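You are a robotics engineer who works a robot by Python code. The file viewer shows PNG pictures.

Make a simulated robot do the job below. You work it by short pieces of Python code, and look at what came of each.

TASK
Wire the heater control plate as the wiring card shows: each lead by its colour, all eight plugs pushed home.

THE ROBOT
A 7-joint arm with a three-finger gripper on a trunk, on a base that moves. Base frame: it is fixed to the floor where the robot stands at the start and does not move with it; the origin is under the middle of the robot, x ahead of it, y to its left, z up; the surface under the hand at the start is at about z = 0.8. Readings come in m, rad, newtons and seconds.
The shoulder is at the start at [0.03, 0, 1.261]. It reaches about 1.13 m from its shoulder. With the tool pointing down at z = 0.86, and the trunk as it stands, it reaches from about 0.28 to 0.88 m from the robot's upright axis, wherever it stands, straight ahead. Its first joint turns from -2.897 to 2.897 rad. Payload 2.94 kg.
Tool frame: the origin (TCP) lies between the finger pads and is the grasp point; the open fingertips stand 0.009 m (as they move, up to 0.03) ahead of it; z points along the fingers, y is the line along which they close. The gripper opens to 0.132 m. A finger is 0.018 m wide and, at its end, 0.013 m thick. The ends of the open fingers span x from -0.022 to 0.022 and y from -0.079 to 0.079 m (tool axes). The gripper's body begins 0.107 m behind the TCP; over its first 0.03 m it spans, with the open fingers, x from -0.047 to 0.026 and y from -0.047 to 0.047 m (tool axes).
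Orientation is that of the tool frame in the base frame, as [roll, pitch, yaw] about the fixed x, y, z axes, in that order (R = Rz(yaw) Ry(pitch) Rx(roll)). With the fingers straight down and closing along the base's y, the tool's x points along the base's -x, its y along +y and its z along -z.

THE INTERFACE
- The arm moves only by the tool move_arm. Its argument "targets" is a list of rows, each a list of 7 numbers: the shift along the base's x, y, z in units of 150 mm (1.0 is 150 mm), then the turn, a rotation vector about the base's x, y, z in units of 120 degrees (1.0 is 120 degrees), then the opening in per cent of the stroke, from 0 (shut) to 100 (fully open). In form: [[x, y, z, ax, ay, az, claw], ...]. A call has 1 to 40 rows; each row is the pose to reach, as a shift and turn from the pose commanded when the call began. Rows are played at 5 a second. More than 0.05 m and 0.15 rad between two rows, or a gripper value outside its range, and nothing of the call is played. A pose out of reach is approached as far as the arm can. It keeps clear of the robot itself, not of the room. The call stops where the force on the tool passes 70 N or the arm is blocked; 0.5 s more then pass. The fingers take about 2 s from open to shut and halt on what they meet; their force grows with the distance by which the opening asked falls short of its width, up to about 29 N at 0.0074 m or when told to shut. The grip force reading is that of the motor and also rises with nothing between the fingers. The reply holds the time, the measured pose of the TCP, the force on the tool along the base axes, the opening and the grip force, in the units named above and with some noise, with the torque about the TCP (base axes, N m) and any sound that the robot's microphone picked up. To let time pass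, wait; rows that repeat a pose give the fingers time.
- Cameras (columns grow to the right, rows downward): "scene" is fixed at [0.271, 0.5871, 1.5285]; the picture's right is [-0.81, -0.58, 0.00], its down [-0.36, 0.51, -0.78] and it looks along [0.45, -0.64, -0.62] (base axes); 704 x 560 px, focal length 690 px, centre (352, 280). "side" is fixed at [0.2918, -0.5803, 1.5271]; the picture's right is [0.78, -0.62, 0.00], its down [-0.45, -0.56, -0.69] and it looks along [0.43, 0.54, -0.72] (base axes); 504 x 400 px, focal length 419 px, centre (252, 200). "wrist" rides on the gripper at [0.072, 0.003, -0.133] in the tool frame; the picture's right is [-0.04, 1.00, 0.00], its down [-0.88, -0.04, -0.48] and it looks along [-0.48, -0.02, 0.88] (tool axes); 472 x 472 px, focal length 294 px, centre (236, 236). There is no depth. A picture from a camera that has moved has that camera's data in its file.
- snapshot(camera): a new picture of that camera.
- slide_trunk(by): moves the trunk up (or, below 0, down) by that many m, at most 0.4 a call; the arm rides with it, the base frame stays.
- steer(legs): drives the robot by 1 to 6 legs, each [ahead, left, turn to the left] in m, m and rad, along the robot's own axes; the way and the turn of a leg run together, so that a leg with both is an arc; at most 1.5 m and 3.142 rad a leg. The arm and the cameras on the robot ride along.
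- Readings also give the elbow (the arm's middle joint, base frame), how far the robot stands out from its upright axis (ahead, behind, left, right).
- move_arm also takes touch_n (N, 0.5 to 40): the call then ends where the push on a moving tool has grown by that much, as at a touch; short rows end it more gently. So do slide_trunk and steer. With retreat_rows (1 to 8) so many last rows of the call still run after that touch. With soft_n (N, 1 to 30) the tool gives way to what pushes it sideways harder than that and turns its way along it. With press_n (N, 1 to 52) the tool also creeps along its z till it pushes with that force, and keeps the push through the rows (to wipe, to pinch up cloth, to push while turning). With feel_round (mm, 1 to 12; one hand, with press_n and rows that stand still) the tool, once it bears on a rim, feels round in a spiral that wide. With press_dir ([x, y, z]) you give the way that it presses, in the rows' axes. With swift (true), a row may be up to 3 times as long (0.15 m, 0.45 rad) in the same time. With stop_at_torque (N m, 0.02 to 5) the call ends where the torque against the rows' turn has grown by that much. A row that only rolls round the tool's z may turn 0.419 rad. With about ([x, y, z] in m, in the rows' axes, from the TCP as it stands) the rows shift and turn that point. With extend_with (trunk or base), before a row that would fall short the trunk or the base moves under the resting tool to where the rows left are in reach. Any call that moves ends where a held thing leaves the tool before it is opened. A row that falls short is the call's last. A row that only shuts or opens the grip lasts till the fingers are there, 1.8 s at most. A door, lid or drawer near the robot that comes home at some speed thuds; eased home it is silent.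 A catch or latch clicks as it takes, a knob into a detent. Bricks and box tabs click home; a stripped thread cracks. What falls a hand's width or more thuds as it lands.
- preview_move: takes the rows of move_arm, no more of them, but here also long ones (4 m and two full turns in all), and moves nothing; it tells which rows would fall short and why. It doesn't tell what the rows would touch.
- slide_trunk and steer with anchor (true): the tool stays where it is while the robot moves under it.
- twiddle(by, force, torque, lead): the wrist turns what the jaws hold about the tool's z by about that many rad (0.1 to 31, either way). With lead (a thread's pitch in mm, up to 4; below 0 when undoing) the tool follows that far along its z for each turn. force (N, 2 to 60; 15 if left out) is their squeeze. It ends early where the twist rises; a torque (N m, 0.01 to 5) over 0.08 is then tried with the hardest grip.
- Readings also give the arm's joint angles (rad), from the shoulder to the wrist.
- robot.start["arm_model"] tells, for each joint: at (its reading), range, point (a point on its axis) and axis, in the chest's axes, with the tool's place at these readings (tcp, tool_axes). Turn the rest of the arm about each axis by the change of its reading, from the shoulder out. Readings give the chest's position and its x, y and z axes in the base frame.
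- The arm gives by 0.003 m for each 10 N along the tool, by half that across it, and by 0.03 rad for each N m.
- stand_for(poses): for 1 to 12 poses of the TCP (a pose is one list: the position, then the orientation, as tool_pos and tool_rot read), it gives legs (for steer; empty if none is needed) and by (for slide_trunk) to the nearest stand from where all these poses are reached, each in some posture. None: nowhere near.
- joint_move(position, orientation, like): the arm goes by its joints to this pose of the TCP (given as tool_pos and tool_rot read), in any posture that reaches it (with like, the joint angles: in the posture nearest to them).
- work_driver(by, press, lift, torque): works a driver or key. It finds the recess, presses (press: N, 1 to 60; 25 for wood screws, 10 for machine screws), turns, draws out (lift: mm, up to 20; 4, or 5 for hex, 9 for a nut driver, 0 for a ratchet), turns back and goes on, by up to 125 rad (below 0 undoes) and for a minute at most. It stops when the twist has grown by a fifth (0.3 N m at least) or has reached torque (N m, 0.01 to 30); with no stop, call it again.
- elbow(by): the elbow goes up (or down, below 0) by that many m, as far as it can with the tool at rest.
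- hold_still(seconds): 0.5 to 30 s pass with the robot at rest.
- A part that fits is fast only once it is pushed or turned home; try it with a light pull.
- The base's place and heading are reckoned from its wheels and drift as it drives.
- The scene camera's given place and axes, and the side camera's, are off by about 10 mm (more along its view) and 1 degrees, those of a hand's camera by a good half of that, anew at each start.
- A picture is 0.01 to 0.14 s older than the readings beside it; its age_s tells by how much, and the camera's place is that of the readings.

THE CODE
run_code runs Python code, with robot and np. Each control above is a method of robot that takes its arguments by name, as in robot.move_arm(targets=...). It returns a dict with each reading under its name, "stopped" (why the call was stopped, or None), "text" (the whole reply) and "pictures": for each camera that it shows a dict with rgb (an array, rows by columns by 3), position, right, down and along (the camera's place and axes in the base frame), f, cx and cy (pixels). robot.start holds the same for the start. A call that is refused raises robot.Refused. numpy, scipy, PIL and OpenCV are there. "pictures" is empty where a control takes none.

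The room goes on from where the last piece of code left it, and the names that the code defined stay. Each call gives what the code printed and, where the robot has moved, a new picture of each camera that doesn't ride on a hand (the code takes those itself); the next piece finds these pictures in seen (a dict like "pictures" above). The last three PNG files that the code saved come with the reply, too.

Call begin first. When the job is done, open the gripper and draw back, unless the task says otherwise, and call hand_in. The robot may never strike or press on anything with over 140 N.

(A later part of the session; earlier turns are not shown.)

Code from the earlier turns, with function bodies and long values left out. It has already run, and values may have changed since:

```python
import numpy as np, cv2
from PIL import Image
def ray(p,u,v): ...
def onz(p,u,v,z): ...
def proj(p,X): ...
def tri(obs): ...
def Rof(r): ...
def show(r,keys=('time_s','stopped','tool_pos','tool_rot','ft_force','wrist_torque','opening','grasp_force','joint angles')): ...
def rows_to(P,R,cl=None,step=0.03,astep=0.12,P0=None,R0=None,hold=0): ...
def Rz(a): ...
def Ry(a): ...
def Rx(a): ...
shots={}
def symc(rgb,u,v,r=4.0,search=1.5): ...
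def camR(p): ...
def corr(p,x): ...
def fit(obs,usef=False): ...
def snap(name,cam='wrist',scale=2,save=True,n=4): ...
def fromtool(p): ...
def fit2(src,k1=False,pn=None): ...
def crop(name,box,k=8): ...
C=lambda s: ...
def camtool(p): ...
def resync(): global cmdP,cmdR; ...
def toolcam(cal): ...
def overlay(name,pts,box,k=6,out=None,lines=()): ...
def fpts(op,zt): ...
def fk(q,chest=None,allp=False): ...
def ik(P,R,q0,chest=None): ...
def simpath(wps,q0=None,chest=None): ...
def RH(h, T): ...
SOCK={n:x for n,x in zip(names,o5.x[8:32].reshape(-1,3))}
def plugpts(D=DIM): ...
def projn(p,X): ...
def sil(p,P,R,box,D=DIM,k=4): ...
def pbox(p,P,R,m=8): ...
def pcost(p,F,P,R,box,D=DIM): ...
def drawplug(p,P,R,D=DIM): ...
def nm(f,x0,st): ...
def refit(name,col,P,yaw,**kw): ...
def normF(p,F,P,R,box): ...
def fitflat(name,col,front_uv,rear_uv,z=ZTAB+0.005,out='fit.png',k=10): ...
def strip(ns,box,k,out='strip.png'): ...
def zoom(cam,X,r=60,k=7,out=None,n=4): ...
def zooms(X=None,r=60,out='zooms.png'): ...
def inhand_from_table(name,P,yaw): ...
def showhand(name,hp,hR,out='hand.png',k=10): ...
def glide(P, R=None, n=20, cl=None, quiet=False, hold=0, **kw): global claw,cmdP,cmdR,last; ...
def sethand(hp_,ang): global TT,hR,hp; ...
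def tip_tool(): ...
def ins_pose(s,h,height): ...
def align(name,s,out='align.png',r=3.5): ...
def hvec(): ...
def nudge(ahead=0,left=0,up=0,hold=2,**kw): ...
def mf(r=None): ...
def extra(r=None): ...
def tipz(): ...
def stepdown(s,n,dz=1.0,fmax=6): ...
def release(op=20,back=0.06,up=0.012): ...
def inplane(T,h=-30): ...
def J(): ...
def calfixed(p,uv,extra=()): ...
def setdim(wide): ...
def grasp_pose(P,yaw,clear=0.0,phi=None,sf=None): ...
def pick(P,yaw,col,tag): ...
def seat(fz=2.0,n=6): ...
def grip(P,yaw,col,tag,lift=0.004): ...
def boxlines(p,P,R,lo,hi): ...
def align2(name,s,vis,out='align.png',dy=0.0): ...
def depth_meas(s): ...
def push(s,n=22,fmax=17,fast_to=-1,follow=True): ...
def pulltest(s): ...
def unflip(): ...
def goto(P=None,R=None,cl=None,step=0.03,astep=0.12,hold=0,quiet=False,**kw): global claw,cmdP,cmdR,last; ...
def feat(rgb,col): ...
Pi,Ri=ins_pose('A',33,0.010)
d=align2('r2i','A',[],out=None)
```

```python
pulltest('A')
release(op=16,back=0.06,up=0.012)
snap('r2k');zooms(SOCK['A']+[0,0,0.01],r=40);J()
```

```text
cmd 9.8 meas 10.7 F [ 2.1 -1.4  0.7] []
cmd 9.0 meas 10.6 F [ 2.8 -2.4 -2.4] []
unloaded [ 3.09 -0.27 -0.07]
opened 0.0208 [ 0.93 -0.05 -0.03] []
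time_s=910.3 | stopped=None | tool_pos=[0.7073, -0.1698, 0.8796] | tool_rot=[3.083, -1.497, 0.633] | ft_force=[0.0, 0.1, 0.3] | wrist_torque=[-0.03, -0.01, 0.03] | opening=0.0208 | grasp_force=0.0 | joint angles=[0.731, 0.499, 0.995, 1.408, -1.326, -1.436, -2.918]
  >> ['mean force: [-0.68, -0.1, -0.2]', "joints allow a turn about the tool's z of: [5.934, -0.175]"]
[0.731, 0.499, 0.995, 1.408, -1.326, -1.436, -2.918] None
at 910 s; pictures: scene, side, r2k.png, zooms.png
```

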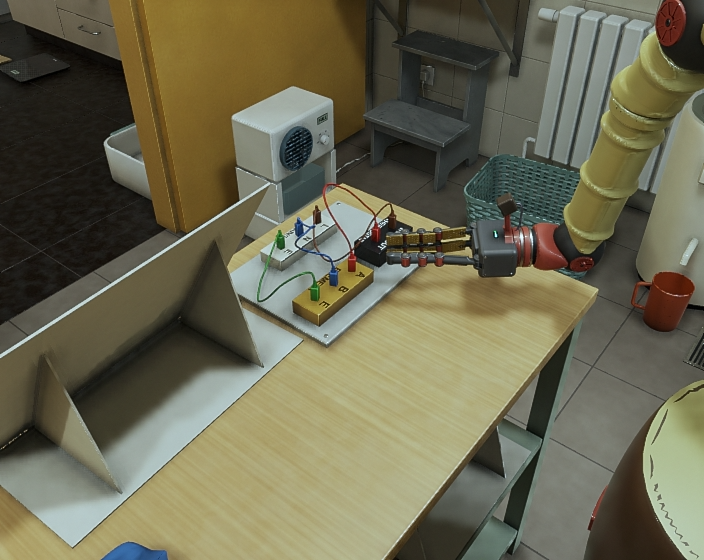

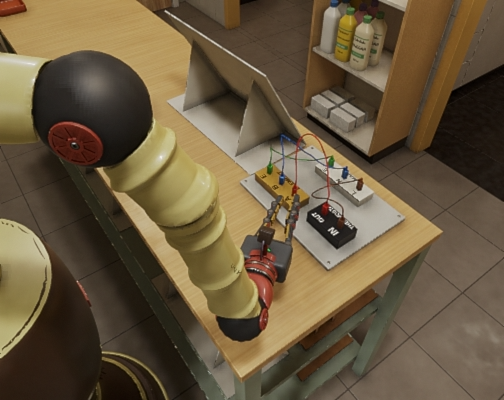

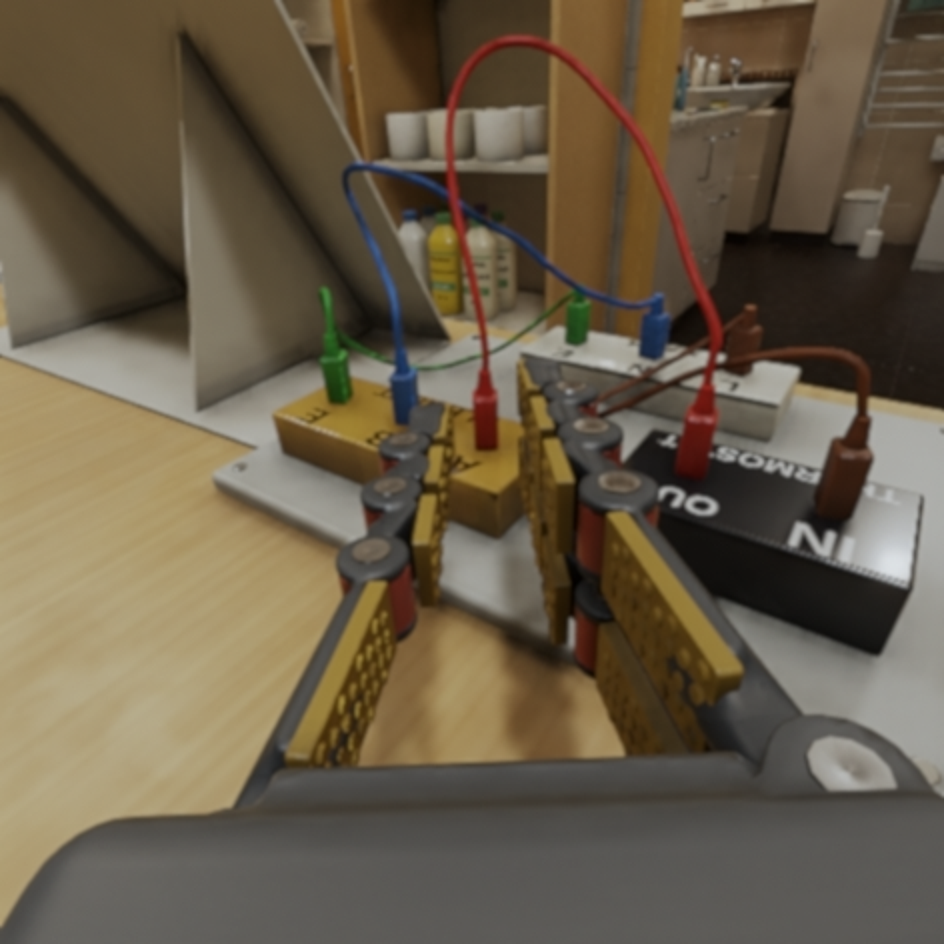

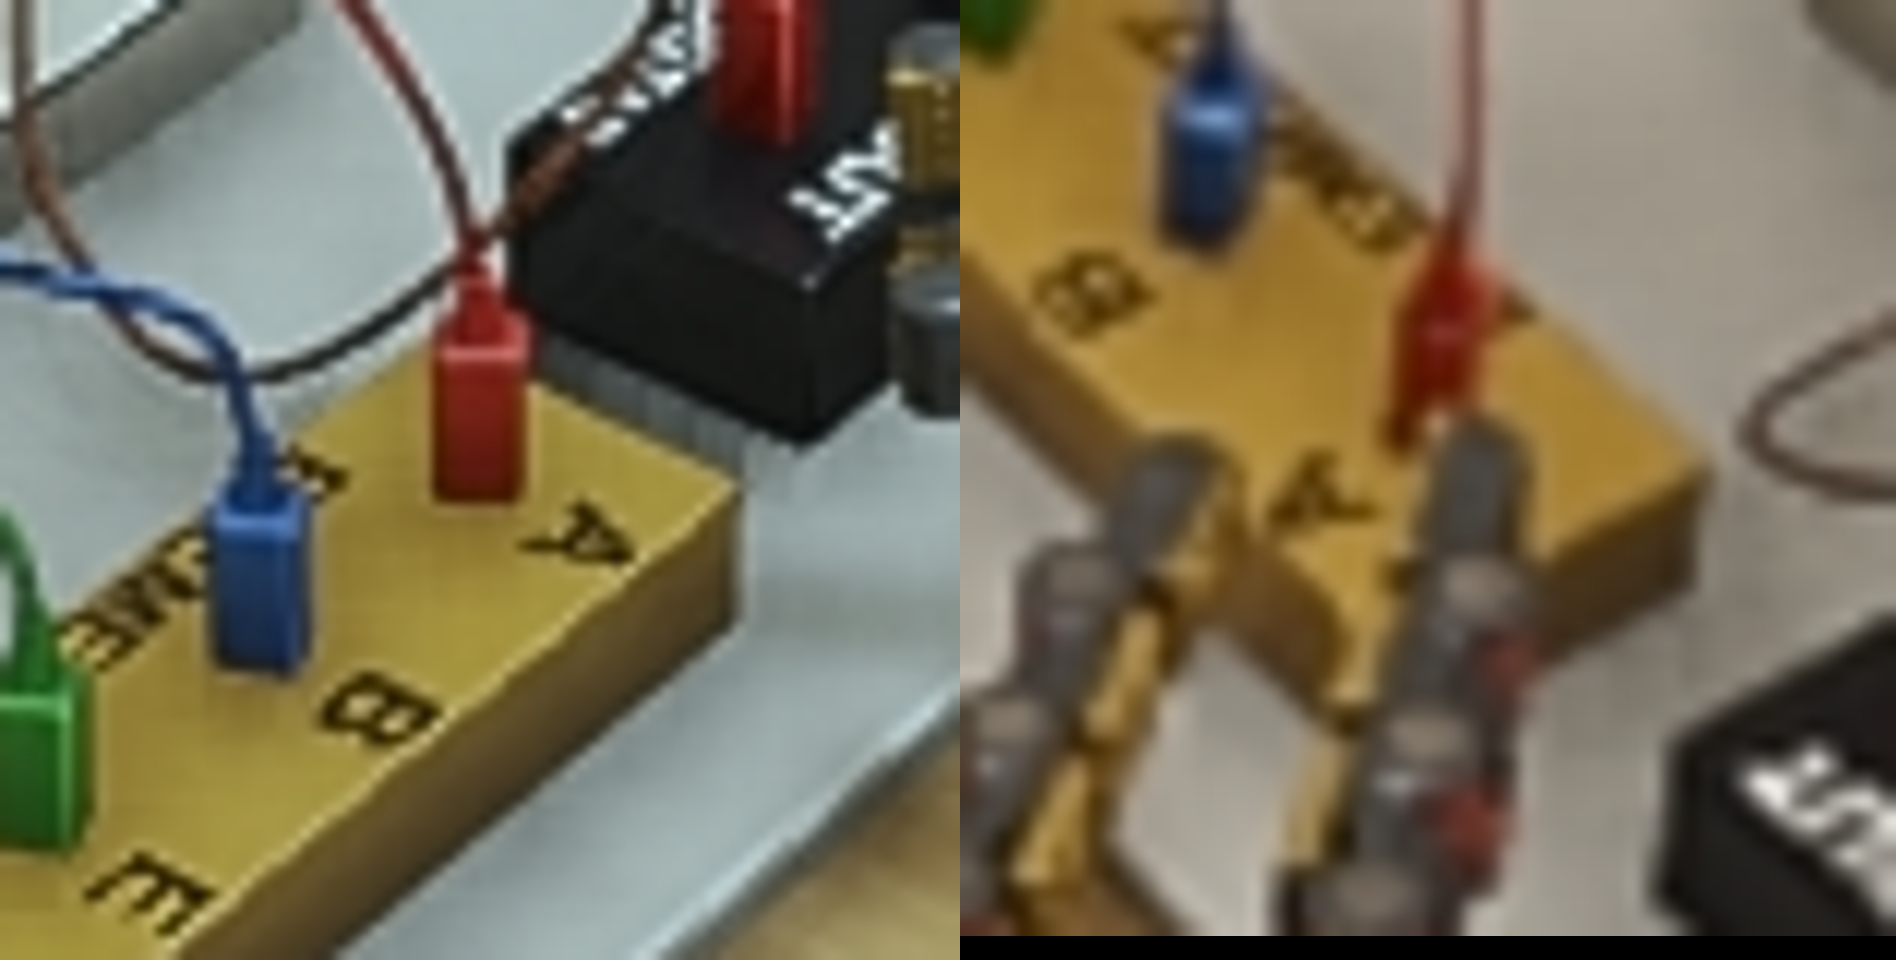

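```python
glide([0.66,-0.19,0.95],RH(35,83),n=12,quiet=True)
goto(cl=100,hold=8,quiet=True)
snap('fin1')
glide([0.60,-0.18,1.06],RH(35,78),n=12,hold=2)
last=robot.hold_still(seconds=5);print(extra())
snap('fs','scene',save=False,n=8)
crop('fs',(245,175,425,335),7).save('final_scene.png')
snap('fd','side',save=False,n=8)
crop('fd',(245,120,385,255),8).save('final_side.png')
print(list(shots)[:25])
```

```text
time_s=919.5 | stopped=None | tool_pos=[0.6018, -0.1791, 1.0595] | tool_rot=[3.109, -1.368, 0.644] | ft_force=[-0.4, 0.5, -0.1] | wrist_torque=[-0.01, 0.01, -0.01] | opening=0.1322 | grasp_force=0.1 | joint angles=[0.916, -0.031, 0.885, 1.808, -1.623, -1.372, -2.66]
  >> ['mean force: [-0.69, 0.3, 0.29]', "joints allow a turn about the tool's z of: [5.76, -0.349]"]
[]
['card', 'c1', 'c2', 'c3', 'c4', 'c5', 'c6', 'c7', 'c8', 'c9', 'c10', 'g1', 'g2', 'p1', 'p2', 'p3', 't1', 'c11', 'c12', 'c13', 'c14', 'c15', 'c16', 'gp1', 'gp2']
at 925 s; pictures: scene, side, fin1.png, final_scene.png, final_side.png
```

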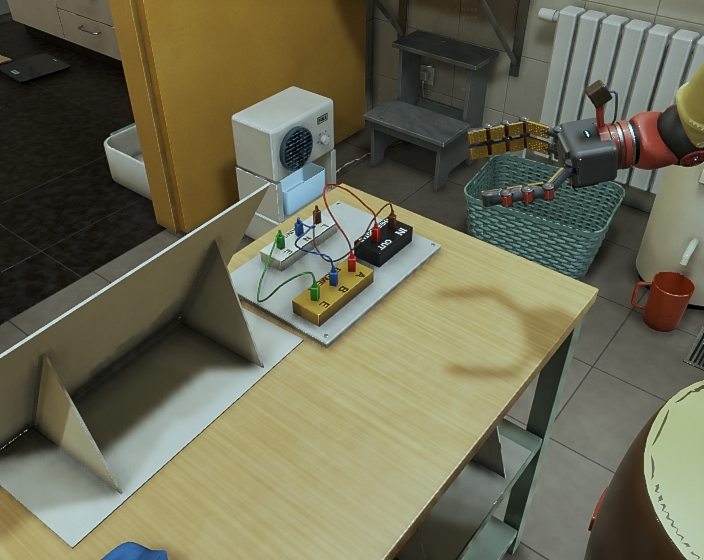

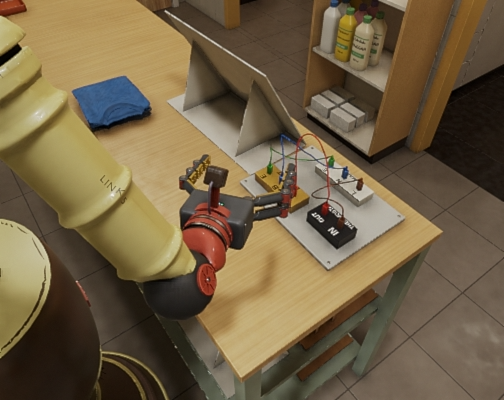

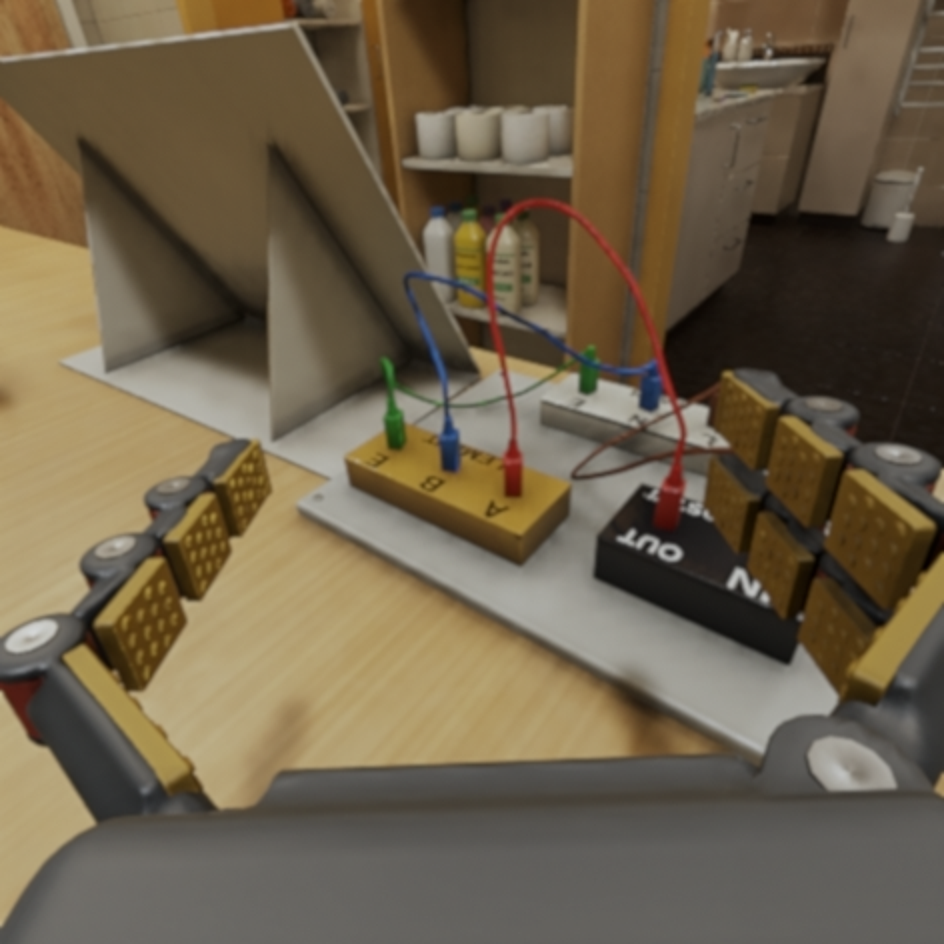

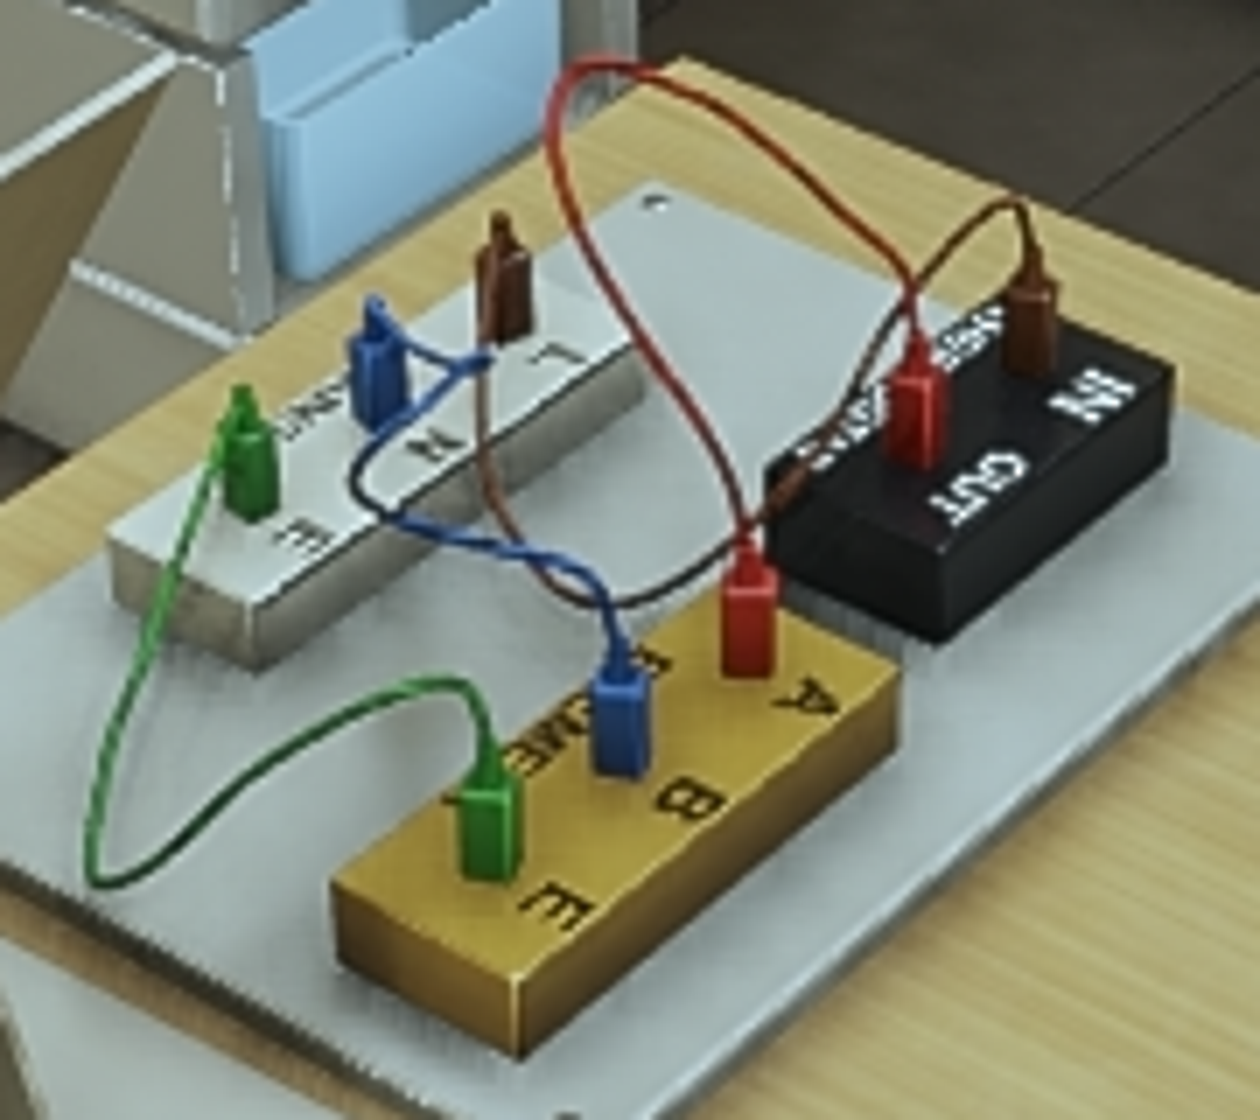

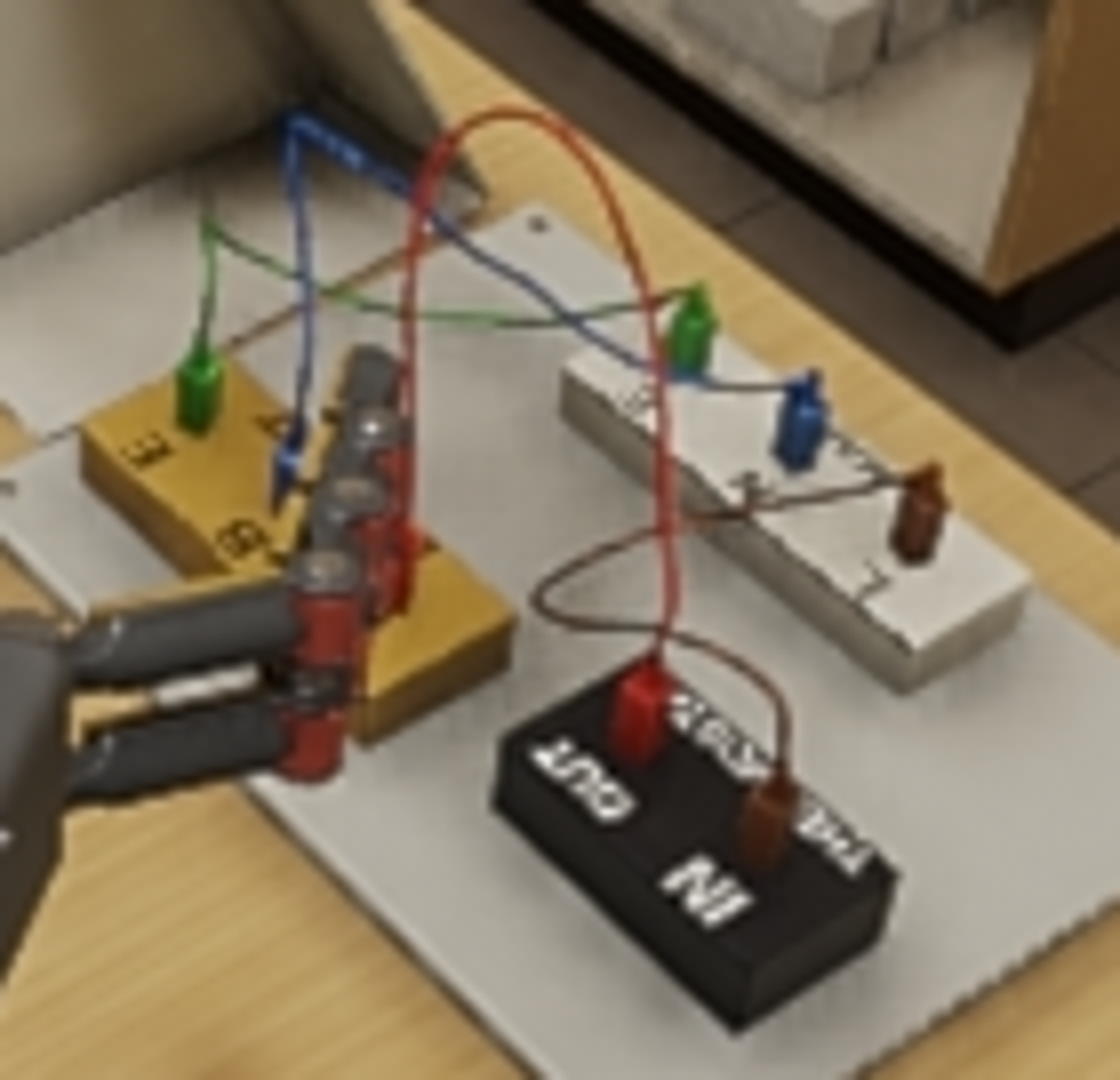

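```python
im=Image.fromarray(shots['card']['rgb']);im.resize((im.width*2,im.height*2),Image.BICUBIC).save('card_again.png')
s0=robot.start['pictures']['scene']['rgb'];s1=shots['fs']['rgb']
Image.fromarray(np.concatenate([s0,s1],1)).save('before_after.png')
```

```text
at 925 s; pictures: card_again.png, before_after.png
```

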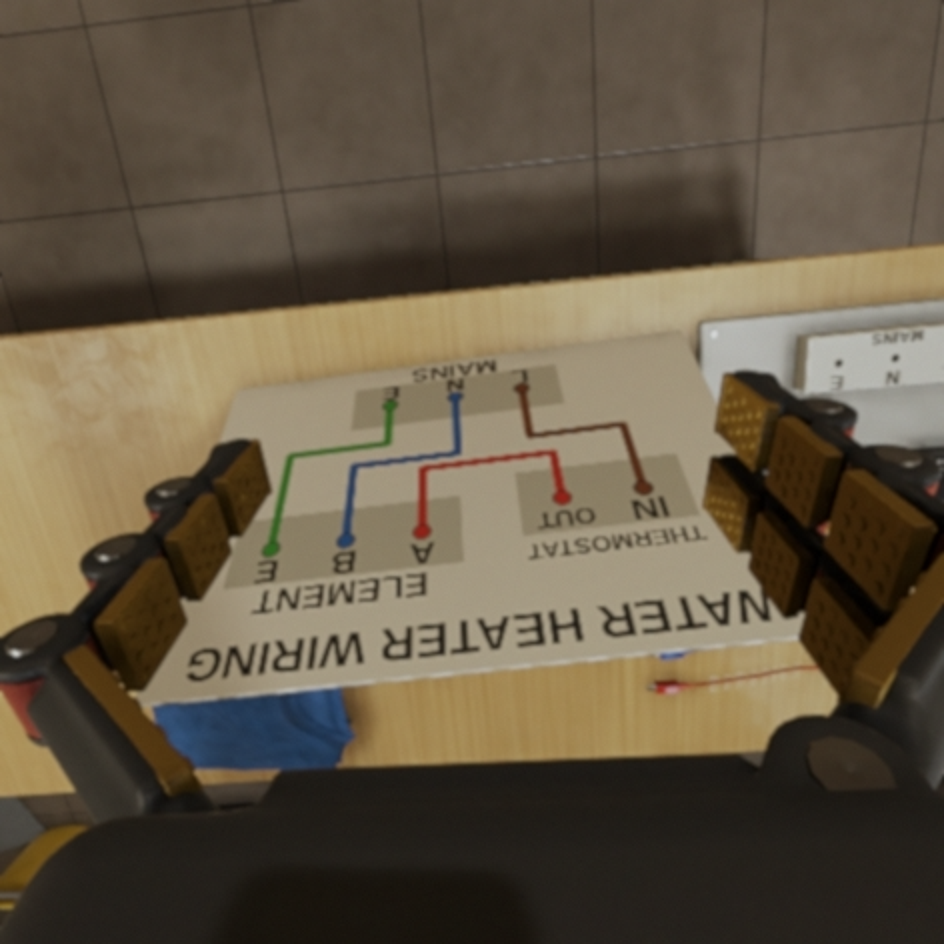

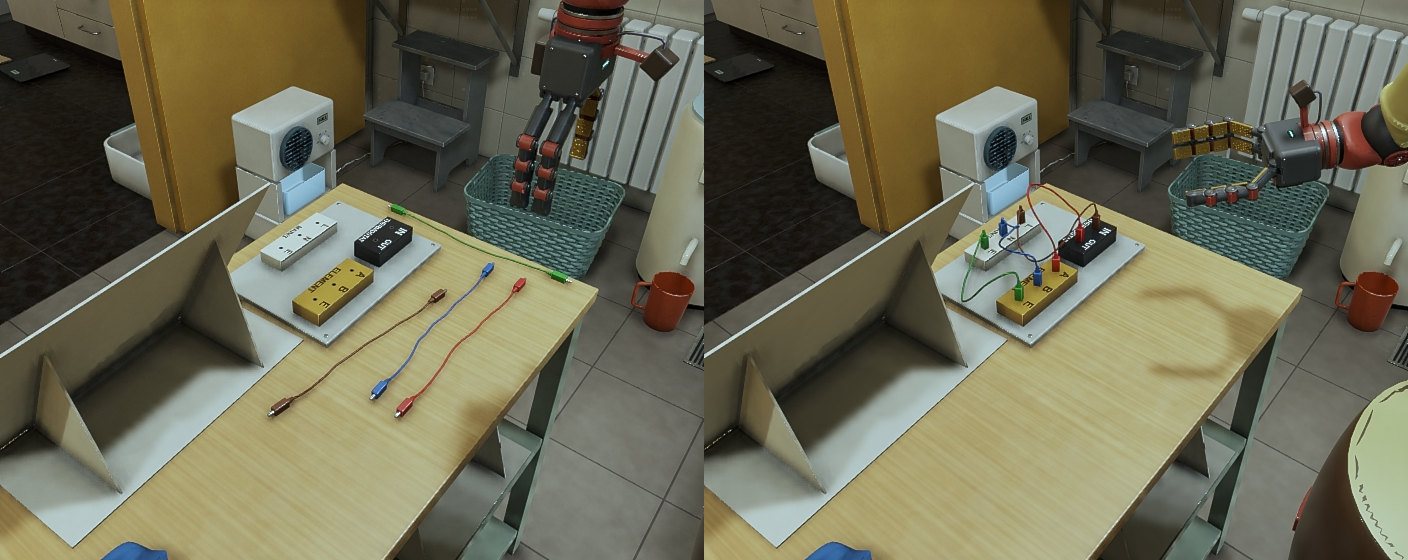

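Request:
hand_in()

```text
Handed in.
```

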